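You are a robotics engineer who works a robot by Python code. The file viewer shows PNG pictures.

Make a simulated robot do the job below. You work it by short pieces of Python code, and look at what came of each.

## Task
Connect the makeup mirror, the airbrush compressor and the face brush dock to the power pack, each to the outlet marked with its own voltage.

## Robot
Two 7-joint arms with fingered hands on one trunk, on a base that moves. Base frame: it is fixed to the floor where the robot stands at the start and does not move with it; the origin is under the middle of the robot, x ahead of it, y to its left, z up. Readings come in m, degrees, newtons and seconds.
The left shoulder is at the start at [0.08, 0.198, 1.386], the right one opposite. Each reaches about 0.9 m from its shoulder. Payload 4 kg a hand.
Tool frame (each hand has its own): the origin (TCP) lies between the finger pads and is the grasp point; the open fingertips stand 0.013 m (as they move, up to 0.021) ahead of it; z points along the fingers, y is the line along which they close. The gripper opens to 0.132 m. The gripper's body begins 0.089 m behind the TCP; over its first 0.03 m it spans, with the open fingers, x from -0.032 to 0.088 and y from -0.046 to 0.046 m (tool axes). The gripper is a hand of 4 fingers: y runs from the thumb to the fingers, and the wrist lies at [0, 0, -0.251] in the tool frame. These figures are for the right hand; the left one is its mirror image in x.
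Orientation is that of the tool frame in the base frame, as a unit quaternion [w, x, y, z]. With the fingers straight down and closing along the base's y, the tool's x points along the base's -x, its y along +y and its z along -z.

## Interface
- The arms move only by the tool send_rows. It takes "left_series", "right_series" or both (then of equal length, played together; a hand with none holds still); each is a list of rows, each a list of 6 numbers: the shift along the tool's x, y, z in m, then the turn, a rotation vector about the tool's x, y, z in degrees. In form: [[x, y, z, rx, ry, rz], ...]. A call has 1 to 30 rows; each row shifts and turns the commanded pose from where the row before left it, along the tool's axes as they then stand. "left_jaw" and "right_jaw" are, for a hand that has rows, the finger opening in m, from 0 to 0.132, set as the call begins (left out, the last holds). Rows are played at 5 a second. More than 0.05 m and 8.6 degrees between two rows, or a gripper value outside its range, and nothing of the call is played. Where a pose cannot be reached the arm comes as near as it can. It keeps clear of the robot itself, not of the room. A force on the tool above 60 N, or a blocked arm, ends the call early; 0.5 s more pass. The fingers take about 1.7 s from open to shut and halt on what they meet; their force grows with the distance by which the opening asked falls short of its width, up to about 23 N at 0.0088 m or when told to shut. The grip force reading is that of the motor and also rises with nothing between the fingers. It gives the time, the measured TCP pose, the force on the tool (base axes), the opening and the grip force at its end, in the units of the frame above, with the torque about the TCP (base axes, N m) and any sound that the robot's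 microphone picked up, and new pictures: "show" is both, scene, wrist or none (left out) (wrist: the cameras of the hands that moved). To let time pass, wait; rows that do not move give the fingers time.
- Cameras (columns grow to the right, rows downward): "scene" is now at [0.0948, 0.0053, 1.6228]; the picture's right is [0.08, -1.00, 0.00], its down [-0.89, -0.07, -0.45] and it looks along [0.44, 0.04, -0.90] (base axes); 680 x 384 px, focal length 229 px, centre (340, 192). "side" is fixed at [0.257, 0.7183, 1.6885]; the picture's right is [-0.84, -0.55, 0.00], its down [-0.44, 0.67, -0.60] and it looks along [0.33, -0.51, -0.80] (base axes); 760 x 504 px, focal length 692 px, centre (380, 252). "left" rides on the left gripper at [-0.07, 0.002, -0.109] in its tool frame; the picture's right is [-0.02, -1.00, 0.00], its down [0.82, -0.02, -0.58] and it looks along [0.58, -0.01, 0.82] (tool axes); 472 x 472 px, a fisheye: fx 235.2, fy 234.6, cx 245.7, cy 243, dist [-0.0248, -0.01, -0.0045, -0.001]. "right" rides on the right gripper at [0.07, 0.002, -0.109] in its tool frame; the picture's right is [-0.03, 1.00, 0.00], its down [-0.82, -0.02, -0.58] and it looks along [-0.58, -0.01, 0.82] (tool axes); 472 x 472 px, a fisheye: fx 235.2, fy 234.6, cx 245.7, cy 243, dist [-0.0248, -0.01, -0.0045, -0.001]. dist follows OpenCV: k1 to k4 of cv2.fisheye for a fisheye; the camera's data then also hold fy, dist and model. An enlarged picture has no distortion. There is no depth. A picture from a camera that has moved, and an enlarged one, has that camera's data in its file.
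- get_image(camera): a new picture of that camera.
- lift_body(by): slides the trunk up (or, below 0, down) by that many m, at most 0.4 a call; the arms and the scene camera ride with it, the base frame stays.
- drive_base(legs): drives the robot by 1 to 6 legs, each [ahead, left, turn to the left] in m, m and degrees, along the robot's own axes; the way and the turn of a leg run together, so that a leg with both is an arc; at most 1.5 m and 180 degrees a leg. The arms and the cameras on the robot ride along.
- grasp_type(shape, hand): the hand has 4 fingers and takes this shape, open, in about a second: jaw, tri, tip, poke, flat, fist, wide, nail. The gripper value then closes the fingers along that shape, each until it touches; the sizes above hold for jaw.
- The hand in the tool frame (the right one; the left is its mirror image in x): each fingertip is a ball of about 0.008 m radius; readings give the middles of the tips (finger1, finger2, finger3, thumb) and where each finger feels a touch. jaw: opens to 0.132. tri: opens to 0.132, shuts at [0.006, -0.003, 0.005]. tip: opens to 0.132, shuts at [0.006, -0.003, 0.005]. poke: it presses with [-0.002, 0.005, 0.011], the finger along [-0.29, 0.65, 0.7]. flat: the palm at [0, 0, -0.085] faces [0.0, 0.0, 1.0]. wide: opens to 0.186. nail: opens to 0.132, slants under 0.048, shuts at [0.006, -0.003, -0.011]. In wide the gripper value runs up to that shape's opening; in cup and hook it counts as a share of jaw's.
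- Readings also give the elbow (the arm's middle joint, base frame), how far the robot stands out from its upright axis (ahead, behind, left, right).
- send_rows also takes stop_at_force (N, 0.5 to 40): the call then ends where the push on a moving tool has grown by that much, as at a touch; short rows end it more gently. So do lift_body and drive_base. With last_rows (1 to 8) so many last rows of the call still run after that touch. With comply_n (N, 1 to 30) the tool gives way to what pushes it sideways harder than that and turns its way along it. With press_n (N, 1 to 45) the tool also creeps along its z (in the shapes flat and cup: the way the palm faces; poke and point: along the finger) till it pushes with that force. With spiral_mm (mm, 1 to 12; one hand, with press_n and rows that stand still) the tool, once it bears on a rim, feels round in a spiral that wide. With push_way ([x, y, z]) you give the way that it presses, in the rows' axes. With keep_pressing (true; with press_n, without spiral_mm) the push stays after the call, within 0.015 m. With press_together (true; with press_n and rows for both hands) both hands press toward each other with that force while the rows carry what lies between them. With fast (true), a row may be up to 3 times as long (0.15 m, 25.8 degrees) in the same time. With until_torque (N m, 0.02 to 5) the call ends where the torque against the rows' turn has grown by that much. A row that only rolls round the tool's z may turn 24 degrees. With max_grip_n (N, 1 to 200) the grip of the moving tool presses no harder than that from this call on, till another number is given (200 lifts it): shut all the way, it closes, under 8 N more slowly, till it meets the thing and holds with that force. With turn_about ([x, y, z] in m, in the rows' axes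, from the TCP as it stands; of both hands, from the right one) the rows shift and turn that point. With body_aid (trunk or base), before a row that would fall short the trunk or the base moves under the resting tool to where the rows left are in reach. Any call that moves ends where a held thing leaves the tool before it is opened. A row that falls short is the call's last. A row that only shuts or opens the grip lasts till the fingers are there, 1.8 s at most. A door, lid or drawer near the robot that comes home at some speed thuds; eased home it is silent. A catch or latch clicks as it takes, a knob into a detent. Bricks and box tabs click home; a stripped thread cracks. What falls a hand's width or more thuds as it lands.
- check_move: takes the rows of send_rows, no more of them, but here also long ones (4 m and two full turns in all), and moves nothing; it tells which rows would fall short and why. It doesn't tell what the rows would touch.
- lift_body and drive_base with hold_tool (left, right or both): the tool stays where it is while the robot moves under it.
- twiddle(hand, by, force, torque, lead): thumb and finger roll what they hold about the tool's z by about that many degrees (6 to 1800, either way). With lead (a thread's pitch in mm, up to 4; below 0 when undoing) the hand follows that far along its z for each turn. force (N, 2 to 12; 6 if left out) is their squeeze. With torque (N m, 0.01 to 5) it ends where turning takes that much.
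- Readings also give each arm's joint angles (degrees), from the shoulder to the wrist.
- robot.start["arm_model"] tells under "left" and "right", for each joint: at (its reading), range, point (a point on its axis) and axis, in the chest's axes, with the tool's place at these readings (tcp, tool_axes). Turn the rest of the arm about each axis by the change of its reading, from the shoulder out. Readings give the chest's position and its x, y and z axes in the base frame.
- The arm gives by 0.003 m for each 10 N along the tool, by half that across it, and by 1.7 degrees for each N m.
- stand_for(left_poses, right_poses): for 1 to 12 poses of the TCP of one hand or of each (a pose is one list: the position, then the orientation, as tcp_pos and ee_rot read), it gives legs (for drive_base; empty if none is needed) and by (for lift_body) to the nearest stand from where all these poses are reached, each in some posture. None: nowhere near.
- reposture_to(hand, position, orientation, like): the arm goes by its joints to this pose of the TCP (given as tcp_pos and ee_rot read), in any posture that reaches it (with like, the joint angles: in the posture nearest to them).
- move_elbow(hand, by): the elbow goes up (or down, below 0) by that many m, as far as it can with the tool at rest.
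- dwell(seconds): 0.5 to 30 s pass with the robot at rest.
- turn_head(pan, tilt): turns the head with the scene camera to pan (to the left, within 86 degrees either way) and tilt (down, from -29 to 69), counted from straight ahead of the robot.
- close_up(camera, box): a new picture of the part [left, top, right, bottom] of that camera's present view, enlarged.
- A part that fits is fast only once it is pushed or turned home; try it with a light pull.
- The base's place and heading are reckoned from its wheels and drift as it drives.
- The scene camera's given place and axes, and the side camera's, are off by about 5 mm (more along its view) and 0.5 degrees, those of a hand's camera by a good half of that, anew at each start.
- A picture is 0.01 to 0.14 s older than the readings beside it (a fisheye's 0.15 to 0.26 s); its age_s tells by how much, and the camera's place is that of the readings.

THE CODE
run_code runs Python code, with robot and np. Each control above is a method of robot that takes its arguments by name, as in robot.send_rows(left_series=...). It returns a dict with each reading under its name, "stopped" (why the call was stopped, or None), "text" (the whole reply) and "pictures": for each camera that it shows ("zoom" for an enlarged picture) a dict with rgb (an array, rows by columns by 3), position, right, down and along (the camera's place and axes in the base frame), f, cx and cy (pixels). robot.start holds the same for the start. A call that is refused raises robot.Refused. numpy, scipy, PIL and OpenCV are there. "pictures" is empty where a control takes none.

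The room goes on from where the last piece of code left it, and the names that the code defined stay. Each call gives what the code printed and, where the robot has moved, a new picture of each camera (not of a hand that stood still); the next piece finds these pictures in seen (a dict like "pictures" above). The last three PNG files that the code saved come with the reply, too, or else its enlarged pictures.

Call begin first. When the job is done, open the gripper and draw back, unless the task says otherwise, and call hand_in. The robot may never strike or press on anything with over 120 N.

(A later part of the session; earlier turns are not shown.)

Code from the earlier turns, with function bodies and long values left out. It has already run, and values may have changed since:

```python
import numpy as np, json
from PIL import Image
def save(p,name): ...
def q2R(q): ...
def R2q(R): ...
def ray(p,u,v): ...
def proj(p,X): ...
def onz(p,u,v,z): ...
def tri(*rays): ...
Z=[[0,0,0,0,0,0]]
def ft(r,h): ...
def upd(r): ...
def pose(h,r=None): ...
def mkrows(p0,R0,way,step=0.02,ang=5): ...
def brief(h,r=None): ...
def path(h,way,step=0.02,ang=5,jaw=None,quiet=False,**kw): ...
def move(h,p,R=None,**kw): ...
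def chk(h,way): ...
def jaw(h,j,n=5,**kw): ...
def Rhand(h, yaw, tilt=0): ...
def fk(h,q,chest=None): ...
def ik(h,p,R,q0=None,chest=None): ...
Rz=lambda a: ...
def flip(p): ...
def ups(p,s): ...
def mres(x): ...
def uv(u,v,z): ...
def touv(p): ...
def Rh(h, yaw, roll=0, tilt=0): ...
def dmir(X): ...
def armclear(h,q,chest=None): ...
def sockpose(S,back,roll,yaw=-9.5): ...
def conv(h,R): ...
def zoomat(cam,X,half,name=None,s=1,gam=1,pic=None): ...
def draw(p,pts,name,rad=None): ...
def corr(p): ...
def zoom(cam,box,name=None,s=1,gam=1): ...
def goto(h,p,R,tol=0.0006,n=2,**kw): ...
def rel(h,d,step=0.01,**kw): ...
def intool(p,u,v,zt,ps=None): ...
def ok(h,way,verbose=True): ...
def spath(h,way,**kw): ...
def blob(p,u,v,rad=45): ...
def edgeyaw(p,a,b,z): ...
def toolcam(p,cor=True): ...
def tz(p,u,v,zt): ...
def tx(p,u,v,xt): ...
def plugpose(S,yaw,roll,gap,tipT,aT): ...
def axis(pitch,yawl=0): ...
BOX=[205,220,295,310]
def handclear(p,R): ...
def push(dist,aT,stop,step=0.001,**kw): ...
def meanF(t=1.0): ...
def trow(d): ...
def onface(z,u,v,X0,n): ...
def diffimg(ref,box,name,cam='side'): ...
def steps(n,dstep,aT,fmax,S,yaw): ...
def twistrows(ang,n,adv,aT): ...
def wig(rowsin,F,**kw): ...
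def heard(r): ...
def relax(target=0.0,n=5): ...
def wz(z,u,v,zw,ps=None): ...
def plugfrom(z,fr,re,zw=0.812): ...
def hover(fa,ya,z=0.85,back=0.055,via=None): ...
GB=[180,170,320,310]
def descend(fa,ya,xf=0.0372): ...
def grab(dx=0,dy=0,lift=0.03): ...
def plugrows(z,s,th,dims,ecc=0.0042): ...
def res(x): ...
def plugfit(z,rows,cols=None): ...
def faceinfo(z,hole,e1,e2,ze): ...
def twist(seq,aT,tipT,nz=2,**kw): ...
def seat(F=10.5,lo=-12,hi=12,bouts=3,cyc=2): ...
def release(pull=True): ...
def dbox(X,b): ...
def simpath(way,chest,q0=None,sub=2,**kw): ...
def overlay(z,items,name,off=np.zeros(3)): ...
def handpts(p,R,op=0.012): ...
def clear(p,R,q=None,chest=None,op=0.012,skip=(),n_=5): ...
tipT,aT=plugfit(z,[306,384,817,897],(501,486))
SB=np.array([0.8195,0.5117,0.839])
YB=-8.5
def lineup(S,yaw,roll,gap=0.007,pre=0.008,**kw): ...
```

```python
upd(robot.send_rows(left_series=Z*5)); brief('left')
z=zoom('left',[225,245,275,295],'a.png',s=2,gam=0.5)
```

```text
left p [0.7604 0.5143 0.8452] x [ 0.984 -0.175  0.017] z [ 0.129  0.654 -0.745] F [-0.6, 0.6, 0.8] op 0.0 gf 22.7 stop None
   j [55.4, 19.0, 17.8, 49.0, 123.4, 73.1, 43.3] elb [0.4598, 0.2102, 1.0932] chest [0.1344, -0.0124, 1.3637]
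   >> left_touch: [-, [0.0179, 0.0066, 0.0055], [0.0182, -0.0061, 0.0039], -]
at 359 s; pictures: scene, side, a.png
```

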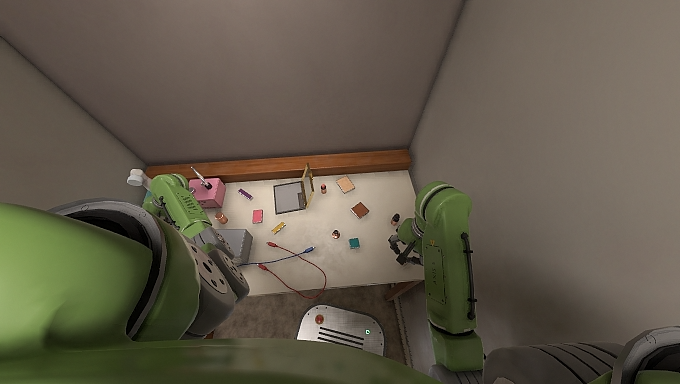

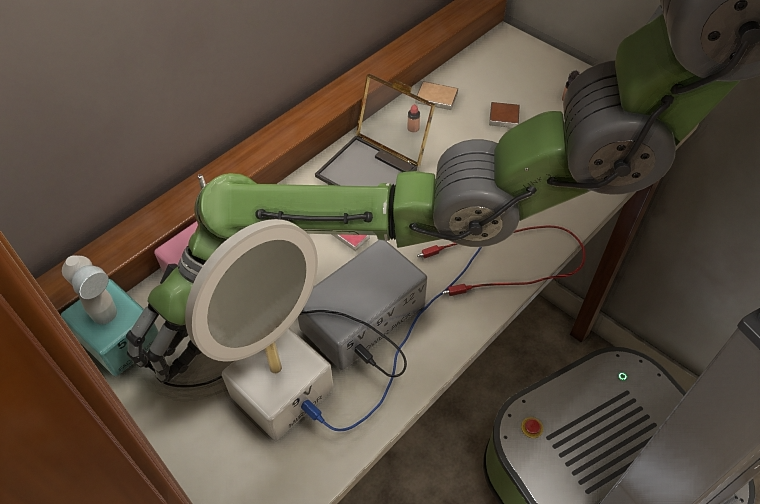

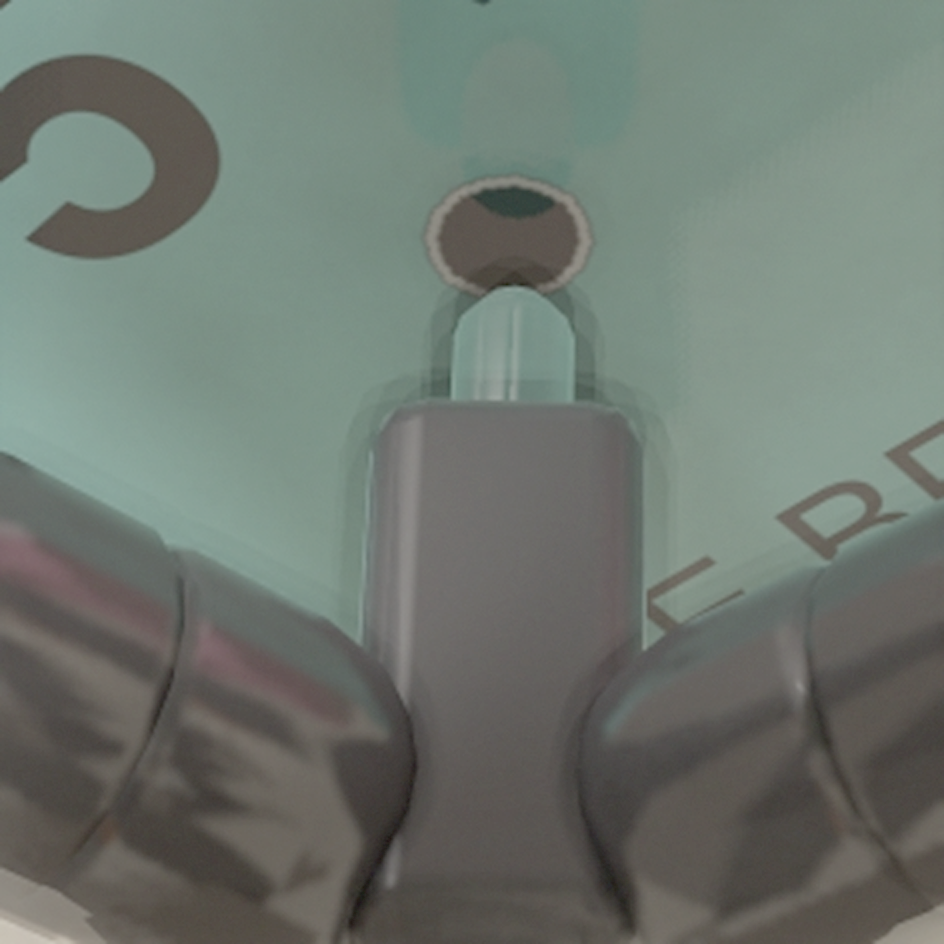

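```python
BREF=zoom('side',[40,160,260,400],None)
trow([0,-0.0003,-0.0006]); upd(robot.send_rows(left_series=Z*2))
push(0.011,aT,3.5,step=0.001); meanF()
z=zoom('left',BOX,'a.png',s=2,gam=0.5)
```

```text
moved [ 0.0072  0.     -0.0007] F tool [-0.61   -0.5683  1.032 ]
left p [0.7667 0.5112 0.8467] x [ 0.985 -0.172  0.015] z [ 0.126  0.655 -0.745] F [-0.4, 1.2, -0.4] op 0.0 gf 22.6 stop stopped in row 11 (left hand): the force on the tool changed by as much as was asked; the commanded pose now lies on the row's line, as far along as the tool got
   j [54.8, 20.5, 17.2, 47.8, 123.0, 73.2, 44.1] elb [0.4651, 0.2097, 1.0969] chest [0.1344, -0.0122, 1.3637]
   >> left_touch: [-, [0.0182, 0.0065, 0.0048], [0.0181, -0.0058, 0.0053], -]
mean F tool [-0.5557 -0.7472  0.3887]
at 363 s; pictures: scene, left, side, a.png
```

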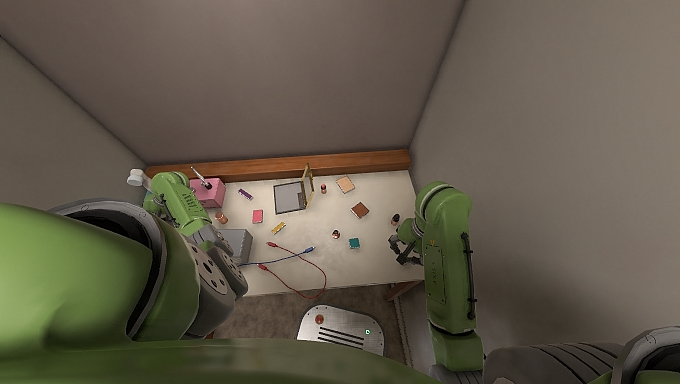

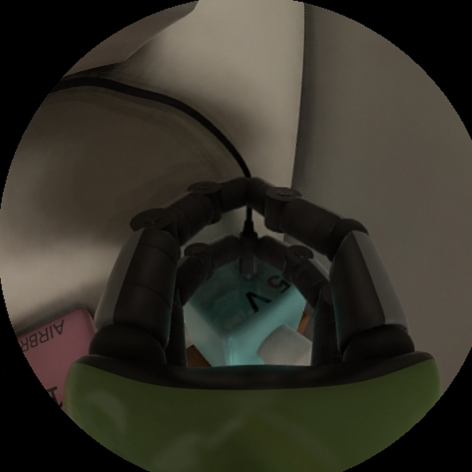

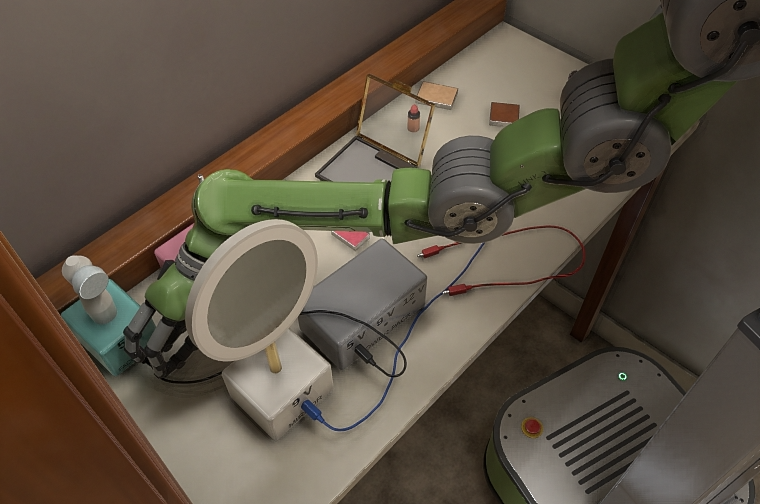

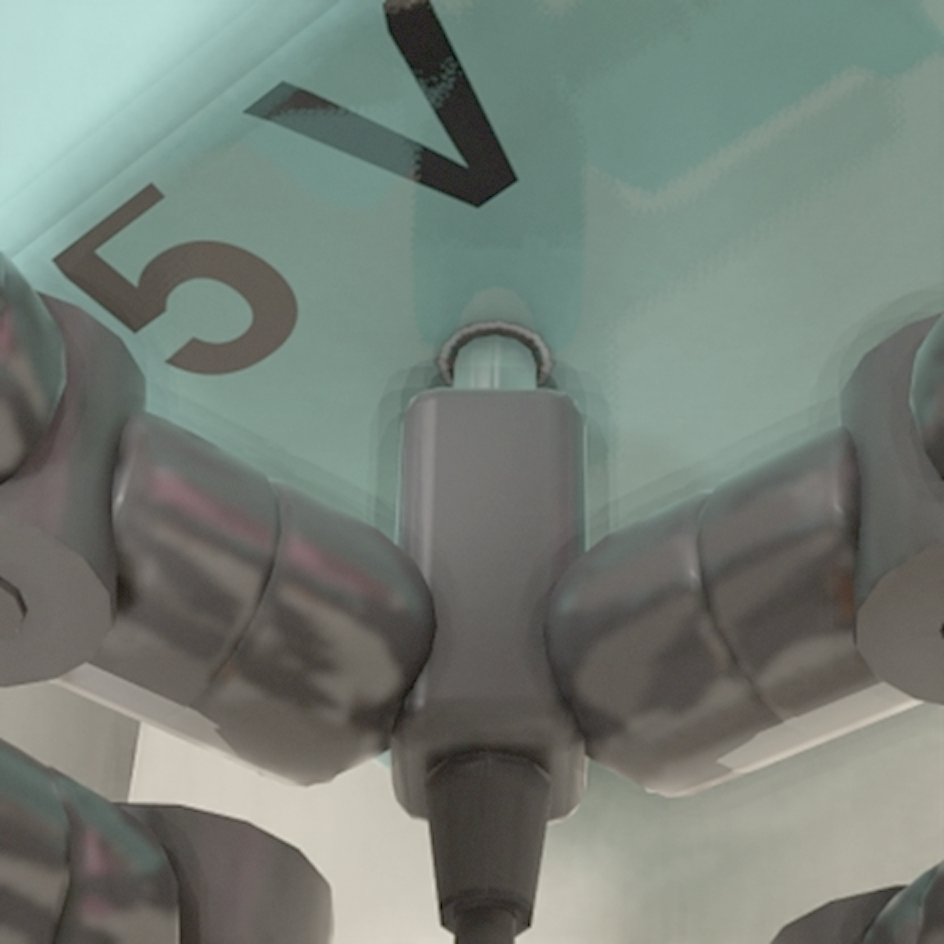

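```python
trow([0,-0.0005,0.0009])
r=seat(F=6.5,lo=-6,hi=7,bouts=1,cyc=4)
z=zoom('left',BOX,'a.png',s=2,gam=0.5)
diffimg(BREF,[40,160,260,400],'b.png')
```

```text
tip [0.8211 0.5088 0.8411] F [-5.5 -0.7  0.2] None []
at 368 s; pictures: scene, left, side, a.png, b.png
```

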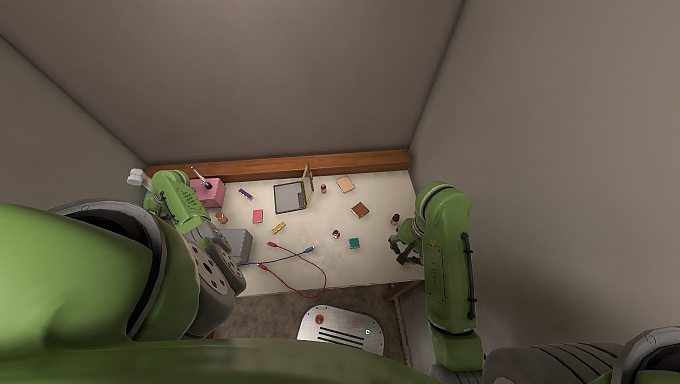

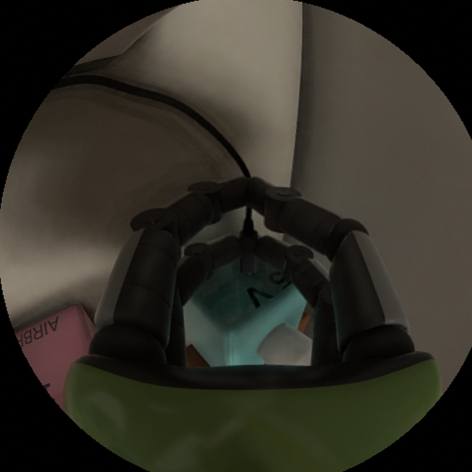

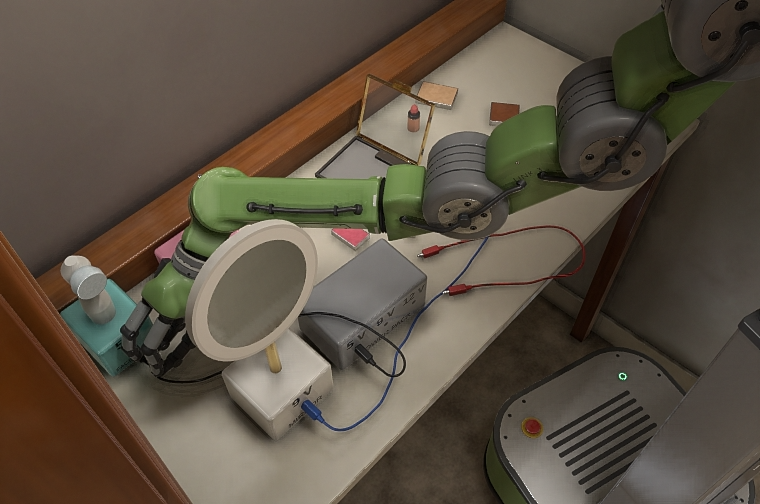

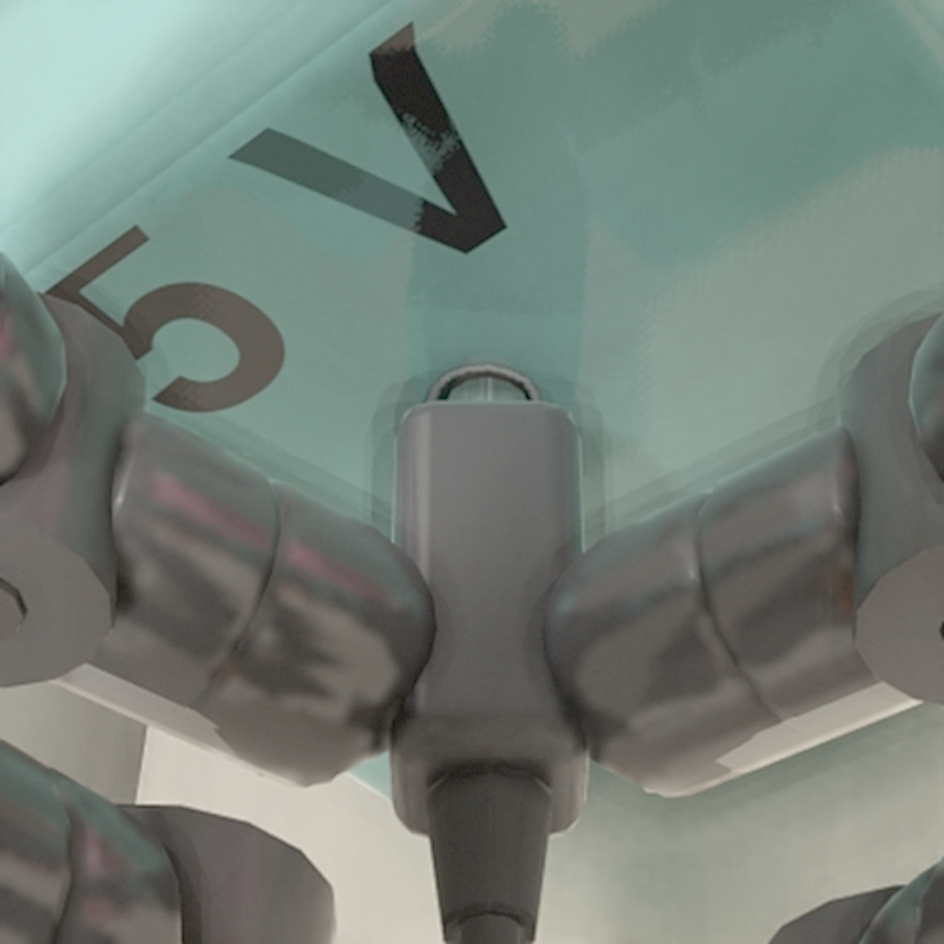

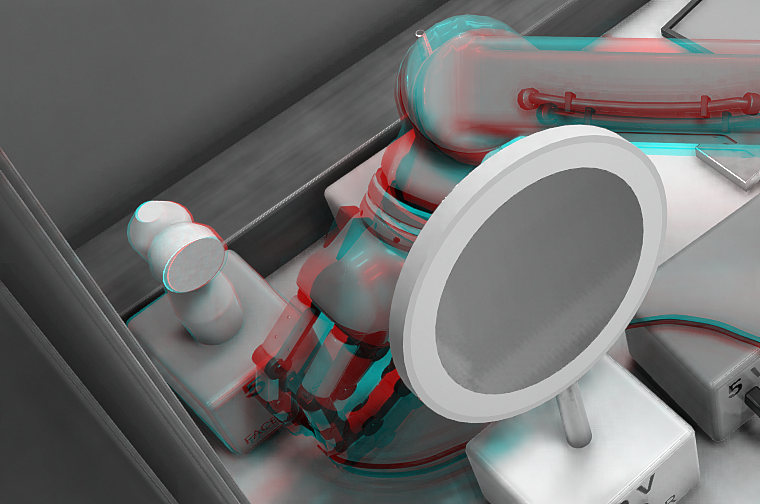

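```python
trow([0,-0.0007,0.0004]); tipT=tipT-0.0014*aT
r=seat(F=6.0,lo=-6,hi=7,bouts=1,cyc=5)
z=zoom('left',BOX,'a.png',s=2,gam=0.5)
diffimg(BREF,[40,160,260,400],'b.png')
```

```text
tip [0.8253 0.509  0.8411] F [-5.9  0.1 -1.4] None ['heard: snap']
at 374 s; pictures: scene, left, side, a.png, b.png
```

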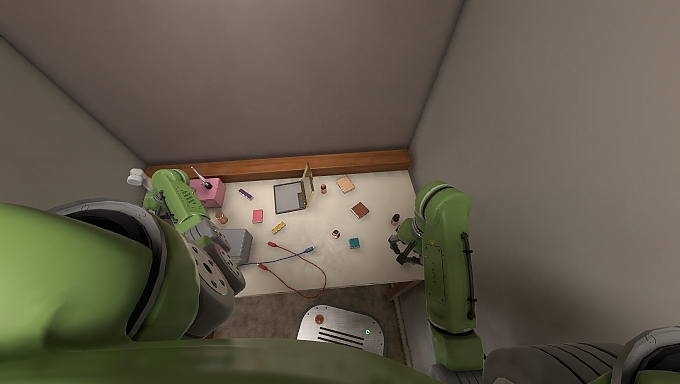

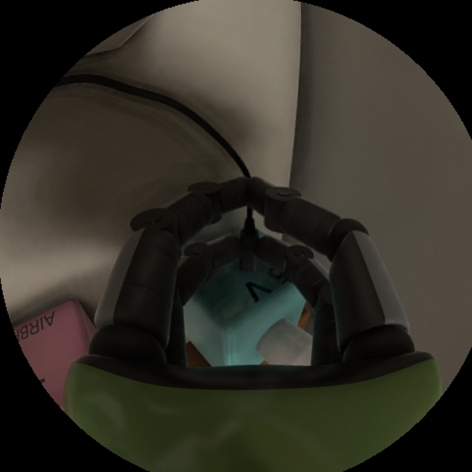

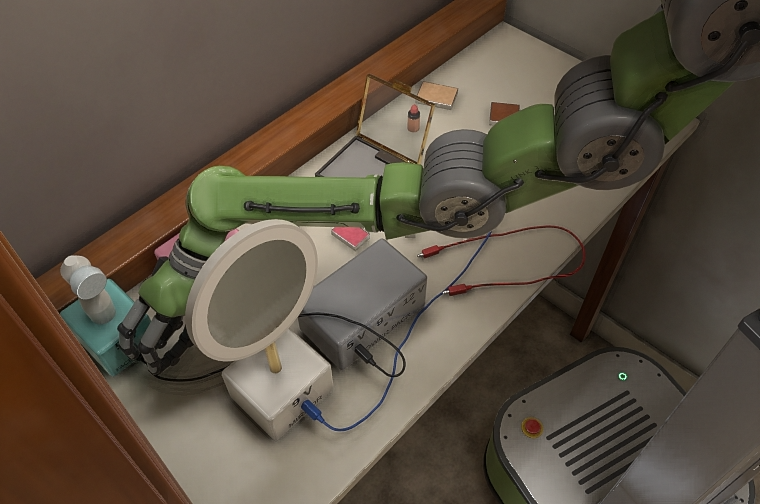

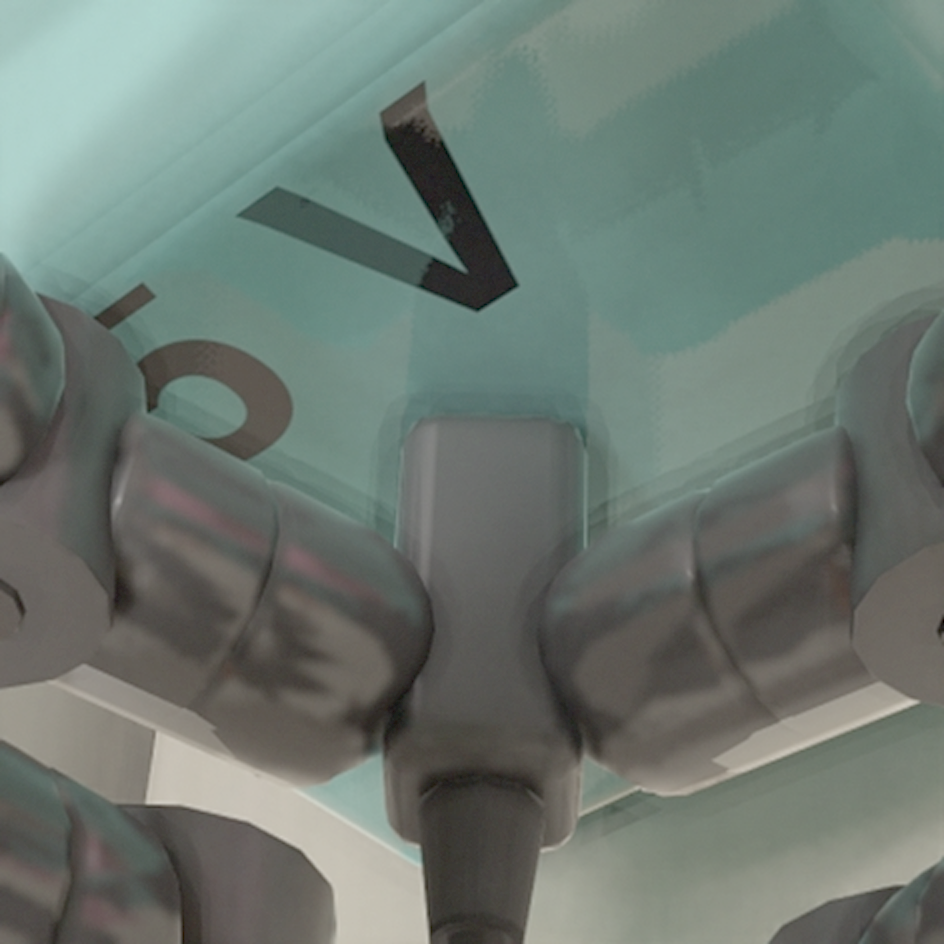

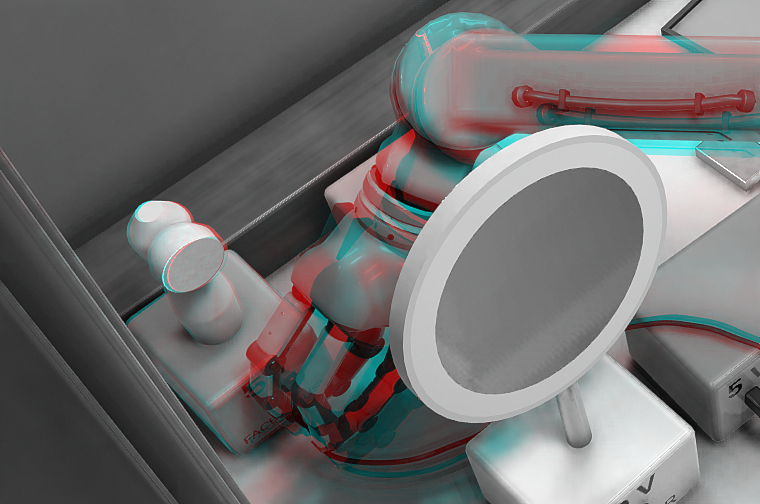

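```python
def release(pull=True,op=0.024,retreat=None):
    relax(0,3)
    if pull:
        a=zoom('left',BOX,None,s=1,gam=0.5)
        for i in range(4):
            trow([-0.0007,0,0]); r=upd(robot.send_rows(left_series=Z*4)); F=pose('left')[1].T@np.array(r['left_mean force']); print('pull',F.round(1),heard(r))
            if F[0]>1.6: break
        b=zoom('left',BOX,None,s=1,gam=0.5); Image.fromarray(np.hstack([a['rgb'],b['rgb']])).save('c.png')
        trow([0.001,0,0])
    r=jaw('left',op,n=5); print(heard(r))
    r=upd(robot.send_rows(left_series=retreat or [[-0.003,0,-0.003,0,0,0],[-0.002,0,-0.008,0,0,0],[-0.003,0,-0.012,0,0,0],[-0.005,0,-0.015,0,0,0],[-0.005,0,-0.015,0,0,0]],stop_at_force=5)); brief('left')
release(retreat=[[-0.005,0,-0.002,0,0,0],[-0.005,0,-0.005,0,0,0],[-0.004,0,-0.008,0,0,0],[-0.004,0,-0.01,0,0,0],[-0.003,0,-0.01,0,0,0]])
w3=[(uv(0.636,0.57,0.895),Rh('left',-11,48)),(uv(0.627,0.47,0.935),Rh('left',-11,45)),(uv(0.60,0.39,0.96),Rh('left',-11,35))]
simpath([pose('left')]+w3,None,sub=2,skip=('table',),op=0.024)
```

```text
F [-5.4 -0.5 -0.7] []
F [-1.9 -0.8 -0. ] []
F [-1.7 -1.3  0.1] []
pull [ 3.  -0.3  0.1] []
[]
left p [0.7498 0.4939 0.8739] x [ 0.983 -0.181  0.016] z [ 0.133  0.654 -0.745] F [-0.1, -0.3, -0.6] op 0.0242 gf 0.0 stop None
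   j [53.8, 11.2, 24.8, 56.7, 122.0, 80.9, 37.2] elb [0.4409, 0.1937, 1.0844] chest [0.1336, -0.0119, 1.3638]
[0.638 0.631 0.874] [ 54.  11.  25.  56. 122.  81.  37.] 0.0 ['fore-mirror 0.020', 'cam-post 0.022', 'fing-Abox 0.029', 'fing-Bbox 0.031', 'fing-brush 0.045']
[0.637 0.601 0.884] [ 50.   5.  27.  62. 117.  84.  39.] 0.0 ['cam-post 0.026', 'cam-mirror 0.028', 'fing-Abox 0.029', 'fing-Bbox 0.036', 'fing-knob 0.047']
[0.636 0.57  0.895] [ 45.   1.  29.  66. 111.  88.  40.] 0.0 ['cam-mirror 0.026', 'fing-Abox 0.031', 'blk-cup 0.042', 'fing-pack 0.044', 'blk-airb 0.046']
[0.632 0.52  0.915] [ 40.  -6.  34.  73. 108.  98.  36.] 0.0 ['cam-mirror 0.029', 'fing-pack 0.031', 'fing-Abox 0.040', 'fing-mbase 0.050', 'fing-copper 0.051']
[0.627 0.47  0.935] [ 34. -12.  40.  78. 103. 109.  33.] 0.0 ['fing-pack 0.039', 'fing-Abox 0.055', 'cam-mirror 0.059', 'fing-cup 0.064', 'fing-copper 0.064']
[0.613 0.43  0.948] [ 31. -17.  45.  82. 101. 119.  27.] 0.0 ['fing-pack 0.047', 'fing-mirror 0.063', 'fing-Abox 0.078', 'fing-copper 0.081', 'fing-cup 0.082']
[0.6  0.39 0.96] [ 28. -23.  52.  84.  98. 129.  21.] 0.0 ['fing-pack 0.059', 'fing-mirror 0.064', 'fing-copper 0.100', 'fing-cup 0.108', 'fing-Abox 0.111']
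at 384 s; pictures: scene, left, side, c.png
```

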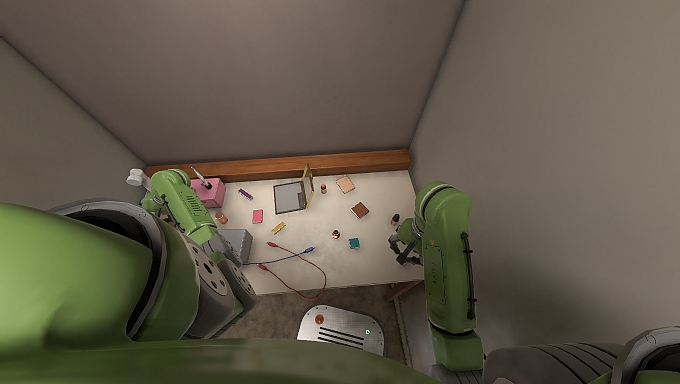

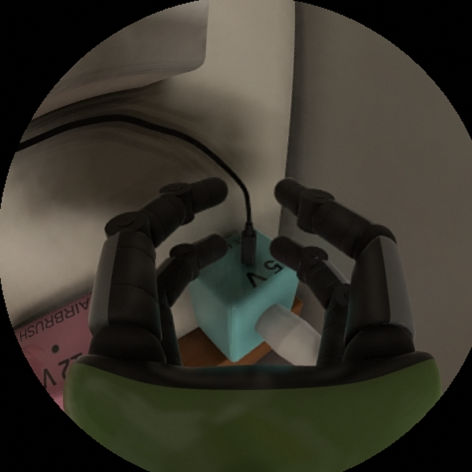

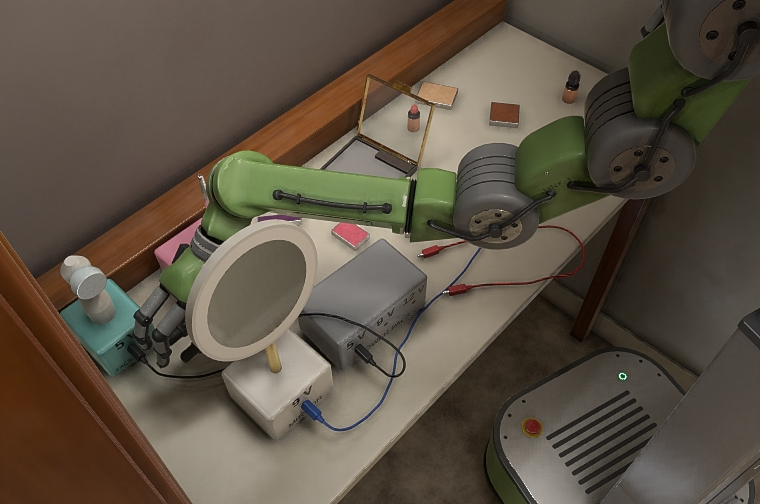

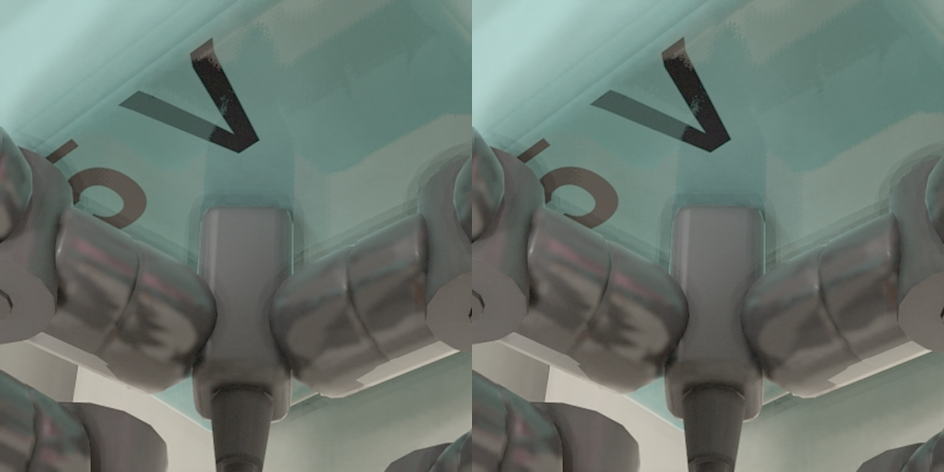

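```python
spath('left',w3,step=0.008,ang=3,stop_at_force=5)
za=zoom('side',[100,320,190,390],'a.png',s=1.3,gam=0.7)
r=upd(robot.drive_base(legs=[[0,0,16],[-0.10,0.018,0]],hold_tool='left')); brief('left'); print(r['robot x, y, heading'])
spath('left',[(uv(0.52,0.25,0.96),Rh('left',-25,10)),(np.array([0.495,0.05,0.90]),Rh('left',-78))],step=0.02,ang=6)
z=zoom('left',[130,100,370,340],'b.png',s=2,gam=0.6)
zb=zoom('side',[280,200,600,450],'c.png',s=1.5,gam=0.8)
```

```text
left p [0.6684 0.2635 0.9611] x [ 0.982 -0.19  -0.006] z [ 0.105  0.568 -0.816] F [0.2, -0.2, 0.4] op 0.0242 gf 0.0 stop None
   j [27.3, -21.6, 50.3, 84.5, 97.0, 130.0, 20.9] elb [0.3442, 0.1217, 1.0782] chest [0.1324, -0.0128, 1.364]
left p [0.6658 0.2638 0.961 ] x [ 0.983 -0.186 -0.007] z [ 0.102  0.568 -0.816] F [0.2, -0.1, -0.1] op 0.0242 gf 0.1 stop None
   j [2.5, 12.3, 36.4, 57.4, 97.6, 128.6, 33.4] elb [0.3393, 0.1724, 1.1143] chest [0.04, 0.0258, 1.3633]
[0.0376, 0.0289, -11.9]
left p [0.4957 0.05   0.8991] x [ 0.207 -0.978 -0.005] z [ 0.002  0.006 -1.   ] F [-0.5, -0.7, 0.6] op 0.0242 gf 0.0 stop None
   j [-12.5, -18.3, 51.8, 75.6, 125.4, 140.4, -18.0] elb [0.2202, 0.1739, 1.0827] chest [0.0398, 0.026, 1.3641]
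at 406 s; pictures: scene, right, left, side, a.png, b.png, c.png
```

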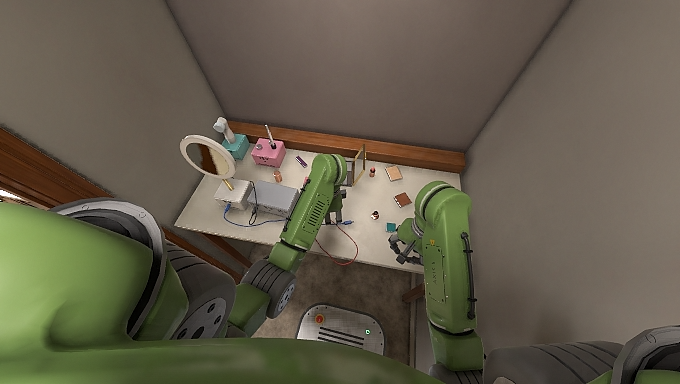

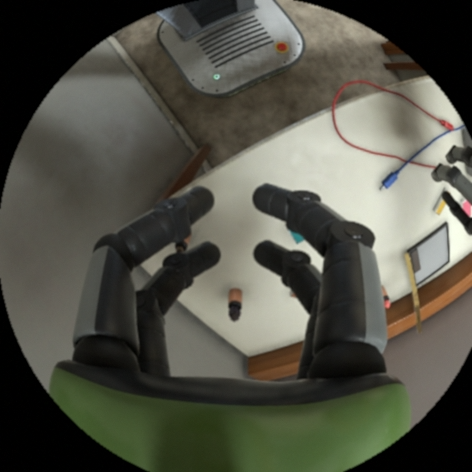

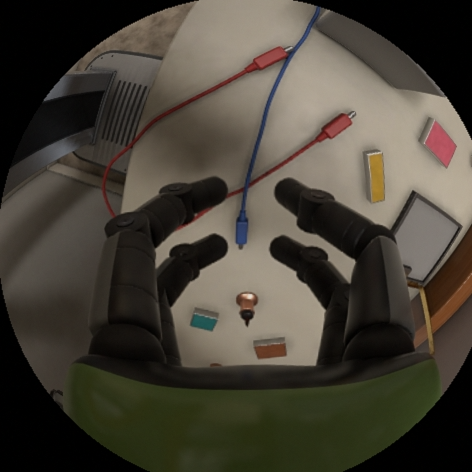

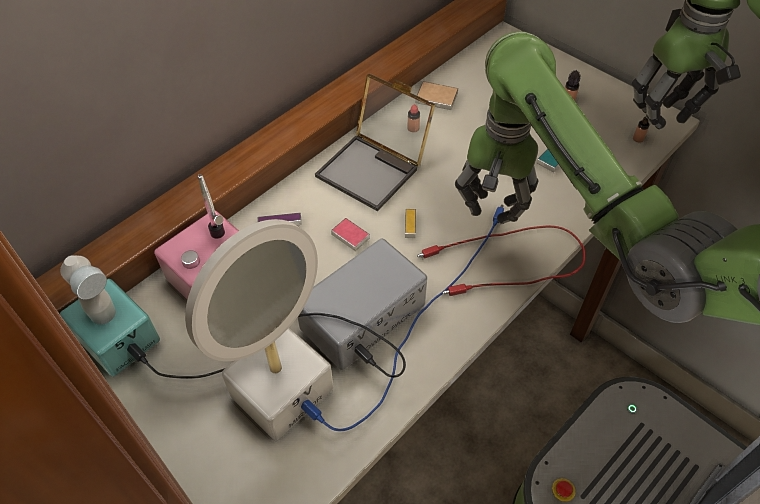

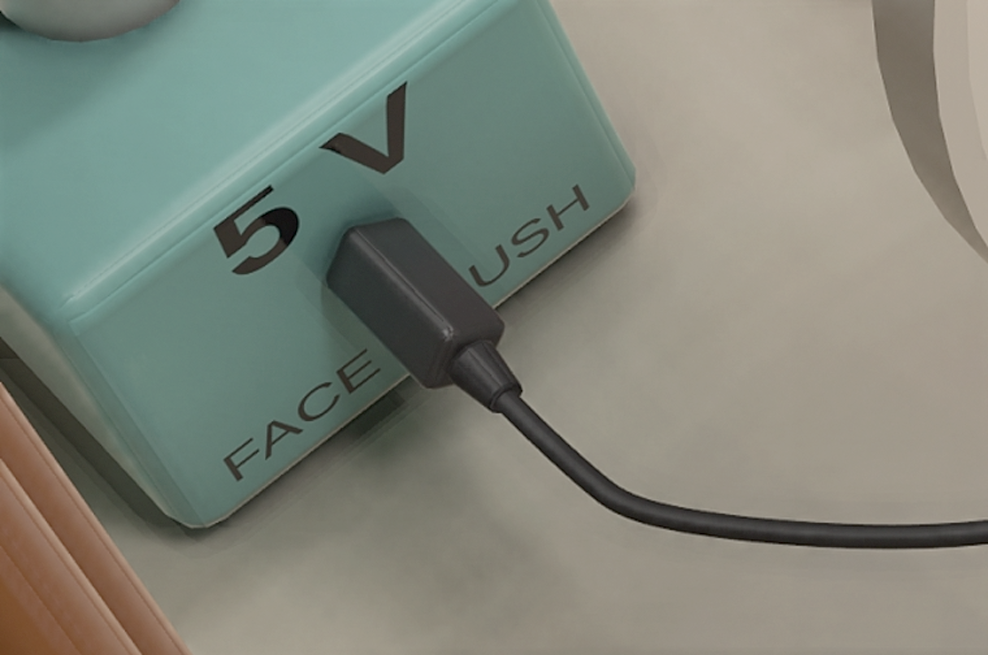

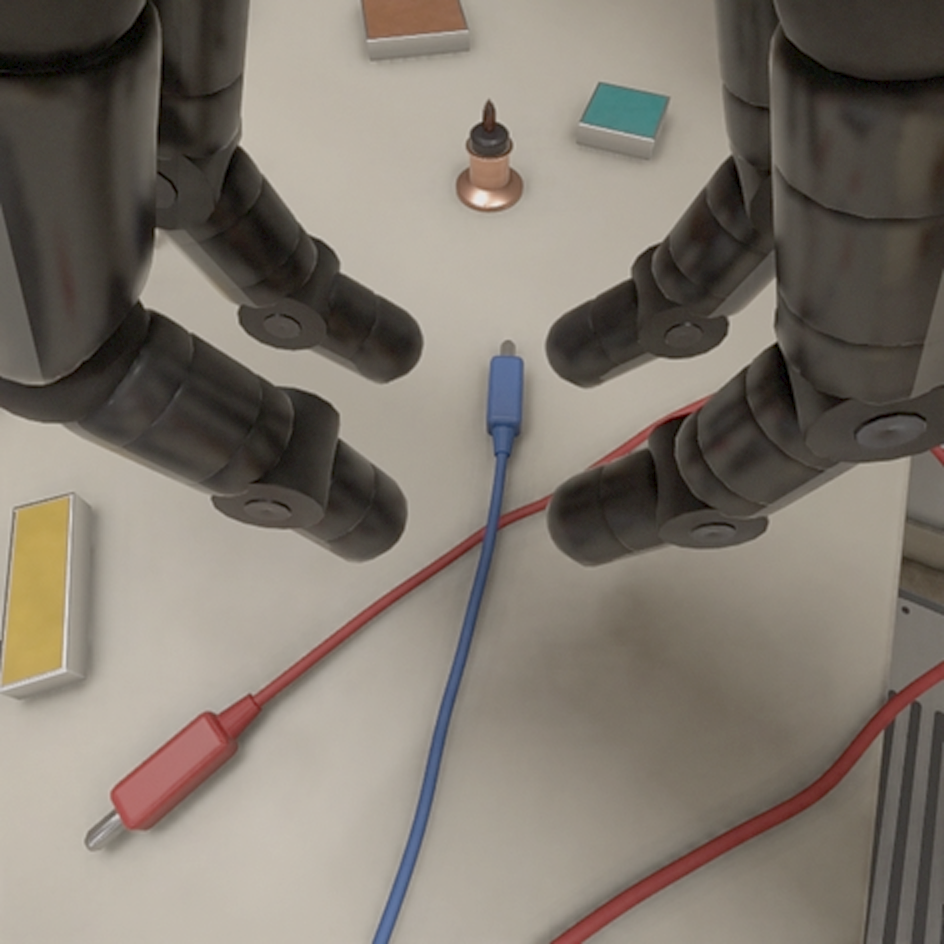

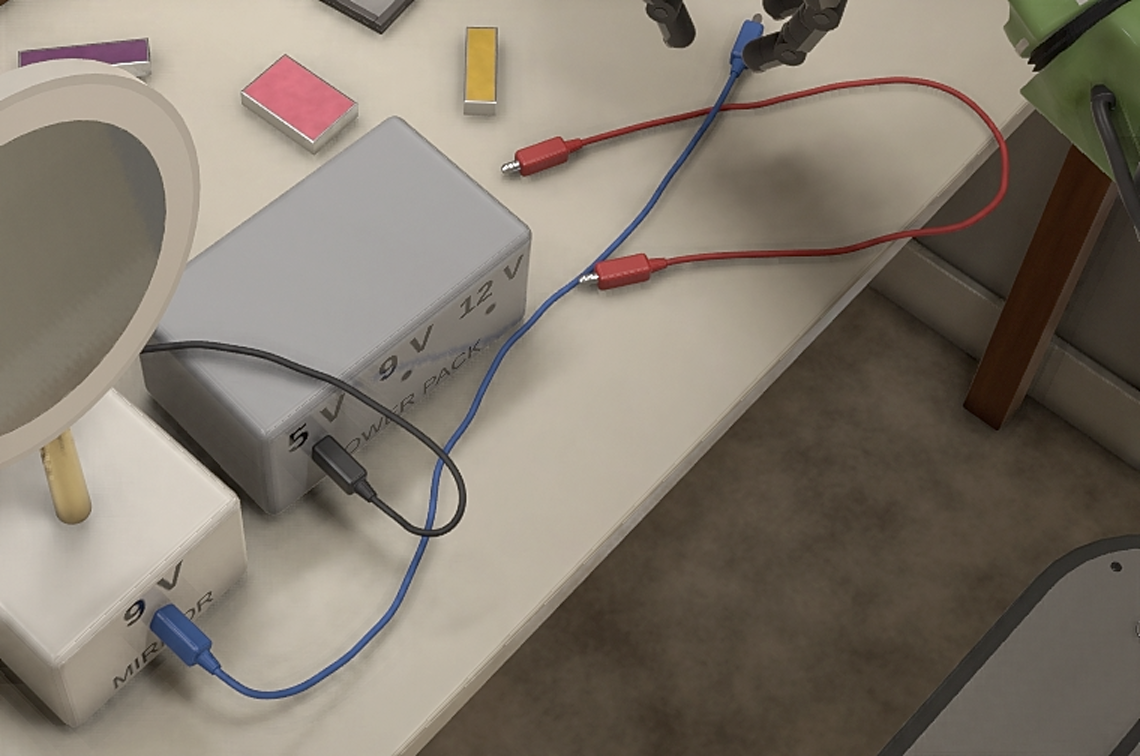

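```python
fa,ya=plugfrom(z,(507,357),(504,424))
z=hover(fa,ya,back=0.04)
```

```text
front [ 0.5058 -0.0227  0.812 ] rear [0.5008 0.0037 0.812 ] len 0.0268 yaw -79.4
left p [0.4983 0.0184 0.8506] x [ 0.193 -0.981  0.003] z [-0.003 -0.003 -1.   ] F [-1.1, 0.2, 0.1] op 0.0314 gf 0.0 stop None
   j [-16.5, -10.5, 39.7, 74.5, 133.0, 130.2, -7.6] elb [0.2278, 0.1635, 1.0645] chest [0.0396, 0.0251, 1.3593]
at 407 s; pictures: scene, left, side, a.png
```

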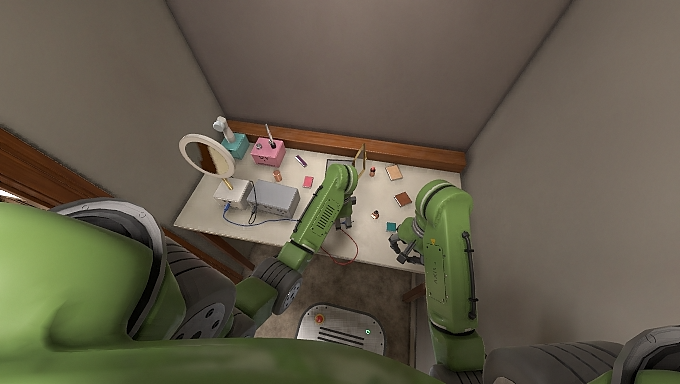

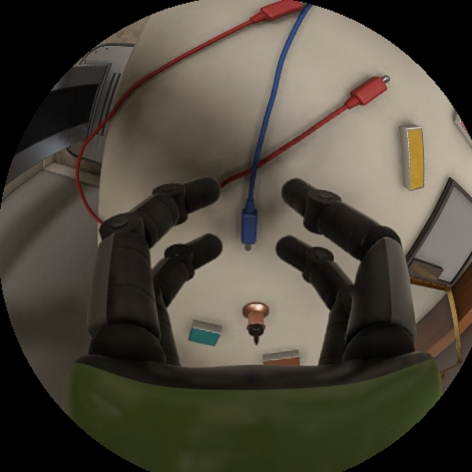

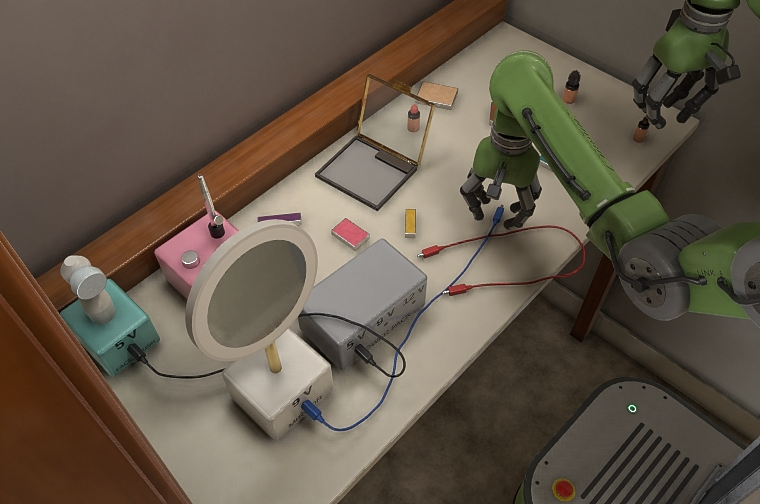

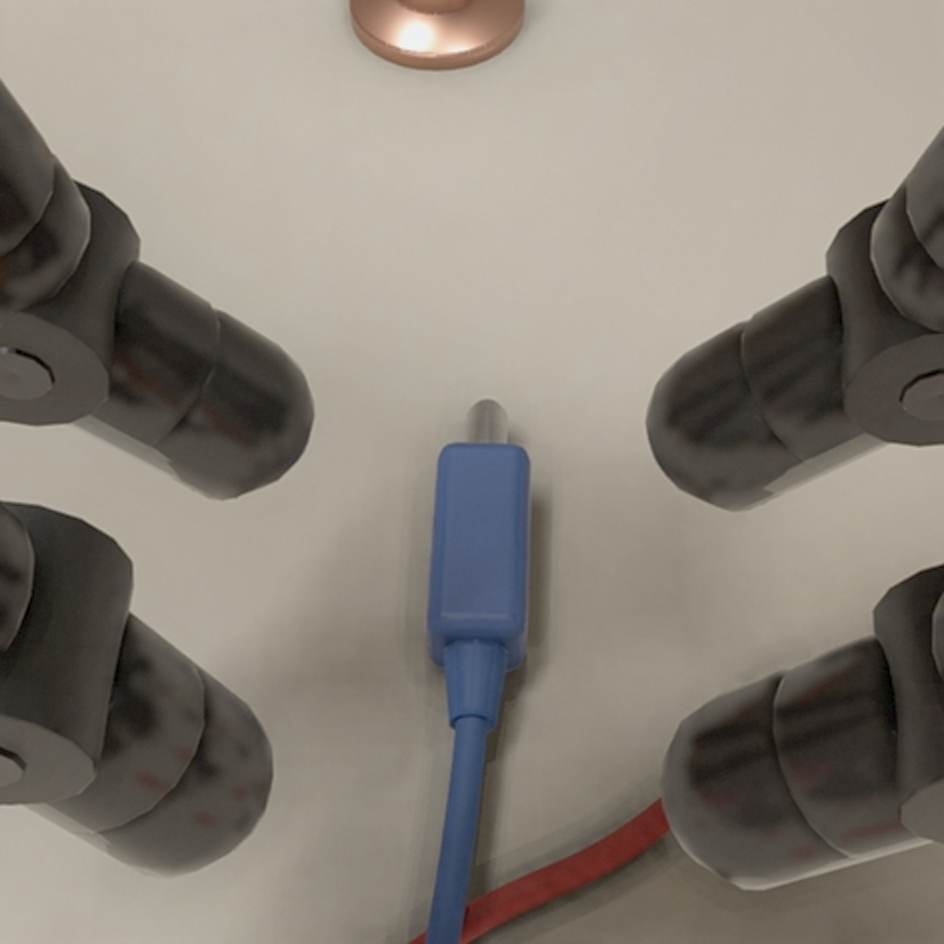

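```python
fa,ya=plugfrom(z,(484,445),(477,622))
dd=Rz(ya)@[1,0,0]; p=fa+0.006*dd; p[2]=0.85
spath('left',[(p,Rh('left',ya,0,0.7))],step=0.015,jaw=0.026,quiet=True)
p[2]=0.822
path('left',[(p,Rh('left',ya,0,0.7))],step=0.01,quiet=True)
r=upd(robot.send_rows(left_series=[[0,0,0.0012,0,0,0]]*12,stop_at_force=3)); brief('left')
if pose('left')[0][2]>0.8152: trow([0,0,0.001])
r=jaw('left',0.0,n=7); brief('left')
P0,R0=pose('left'); zt=P0[2]
tg=np.array([P0[0]+0.048,P0[1]+0.008,zt])
way=[(P0+[0,0,0.004],R0),(tg+[0,0,0.004],Rh('left',-68,0,0.7)),(tg+[0,0,0.0005],Rh('left',-68,0,0.7))]
spath('left',way,step=0.005,ang=3)
r=jaw('left',0.028,n=5)
P0,R0=pose('left'); d2=Rz(-68)@[1,0,0]
spath('left',[(np.array([P0[0],P0[1],0.85]),Rh('left',-68)),(np.array([P0[0],P0[1],0.85])-0.046*d2,Rh('left',-68))],step=0.015,jaw=0.032)
z=zoom('left',GB,'a.png',s=2,gam=0.6)
```

```text
front [ 0.5065 -0.0199  0.812 ] rear [0.5017 0.0047 0.812 ] len 0.0250 yaw -78.9
left p [ 0.5068 -0.0261  0.8149] x [ 0.193 -0.981  0.006] z [ 0.001 -0.006 -1.   ] F [0.2, 0.0, -0.7] op 0.0264 gf 0.0 stop stopped in row 9 (left hand): the force on the tool changed by as much as was asked; the commanded pose now lies on the row's line, as far along as the tool got
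   j [-21.2, -1.0, 29.7, 70.9, 137.5, 123.2, 1.5] elb [0.2467, 0.1406, 1.0522] chest [0.0394, 0.026, 1.3489]
left p [ 0.5066 -0.0246  0.8142] x [ 0.193 -0.981  0.006] z [ 0.003 -0.005 -1.   ] F [-0.6, 0.1, 0.5] op 0.0034 gf 22.8 stop None
   j [-21.1, -1.1, 29.7, 71.0, 137.6, 123.0, 1.5] elb [0.2479, 0.1443, 1.05] chest [0.0393, 0.026, 1.3489]
   >> left_touch: [[-0.018, 0.0066, 0.0059], -, -, [-0.0183, -0.0063, 0.0046]]
left p [ 0.5557 -0.0183  0.8157] x [ 0.377 -0.926  0.013] z [ 0.007 -0.012 -1.   ] F [-0.8, -0.1, -0.2] op 0.0033 gf 22.4 stop None
   j [-16.9, 7.7, 25.5, 64.5, 139.6, 119.7, 10.2] elb [0.2809, 0.1303, 1.06] chest [0.0396, 0.0259, 1.3489]
   >> left_touch: [[-0.0186, 0.0055, 0.005], -, -, [-0.0193, -0.0068, 0.0048]]
left p [0.5387 0.0248 0.8499] x [ 0.377 -0.926  0.001] z [-0.001 -0.002 -1.   ] F [0.0, 0.1, -0.9] op 0.0305 gf 0.1 stop None
   j [-13.1, -2.0, 34.8, 71.7, 131.9, 131.8, -1.0] elb [0.2614, 0.1543, 1.063] chest [0.0394, 0.0261, 1.3489]
at 422 s; pictures: scene, left, side, a.png
```

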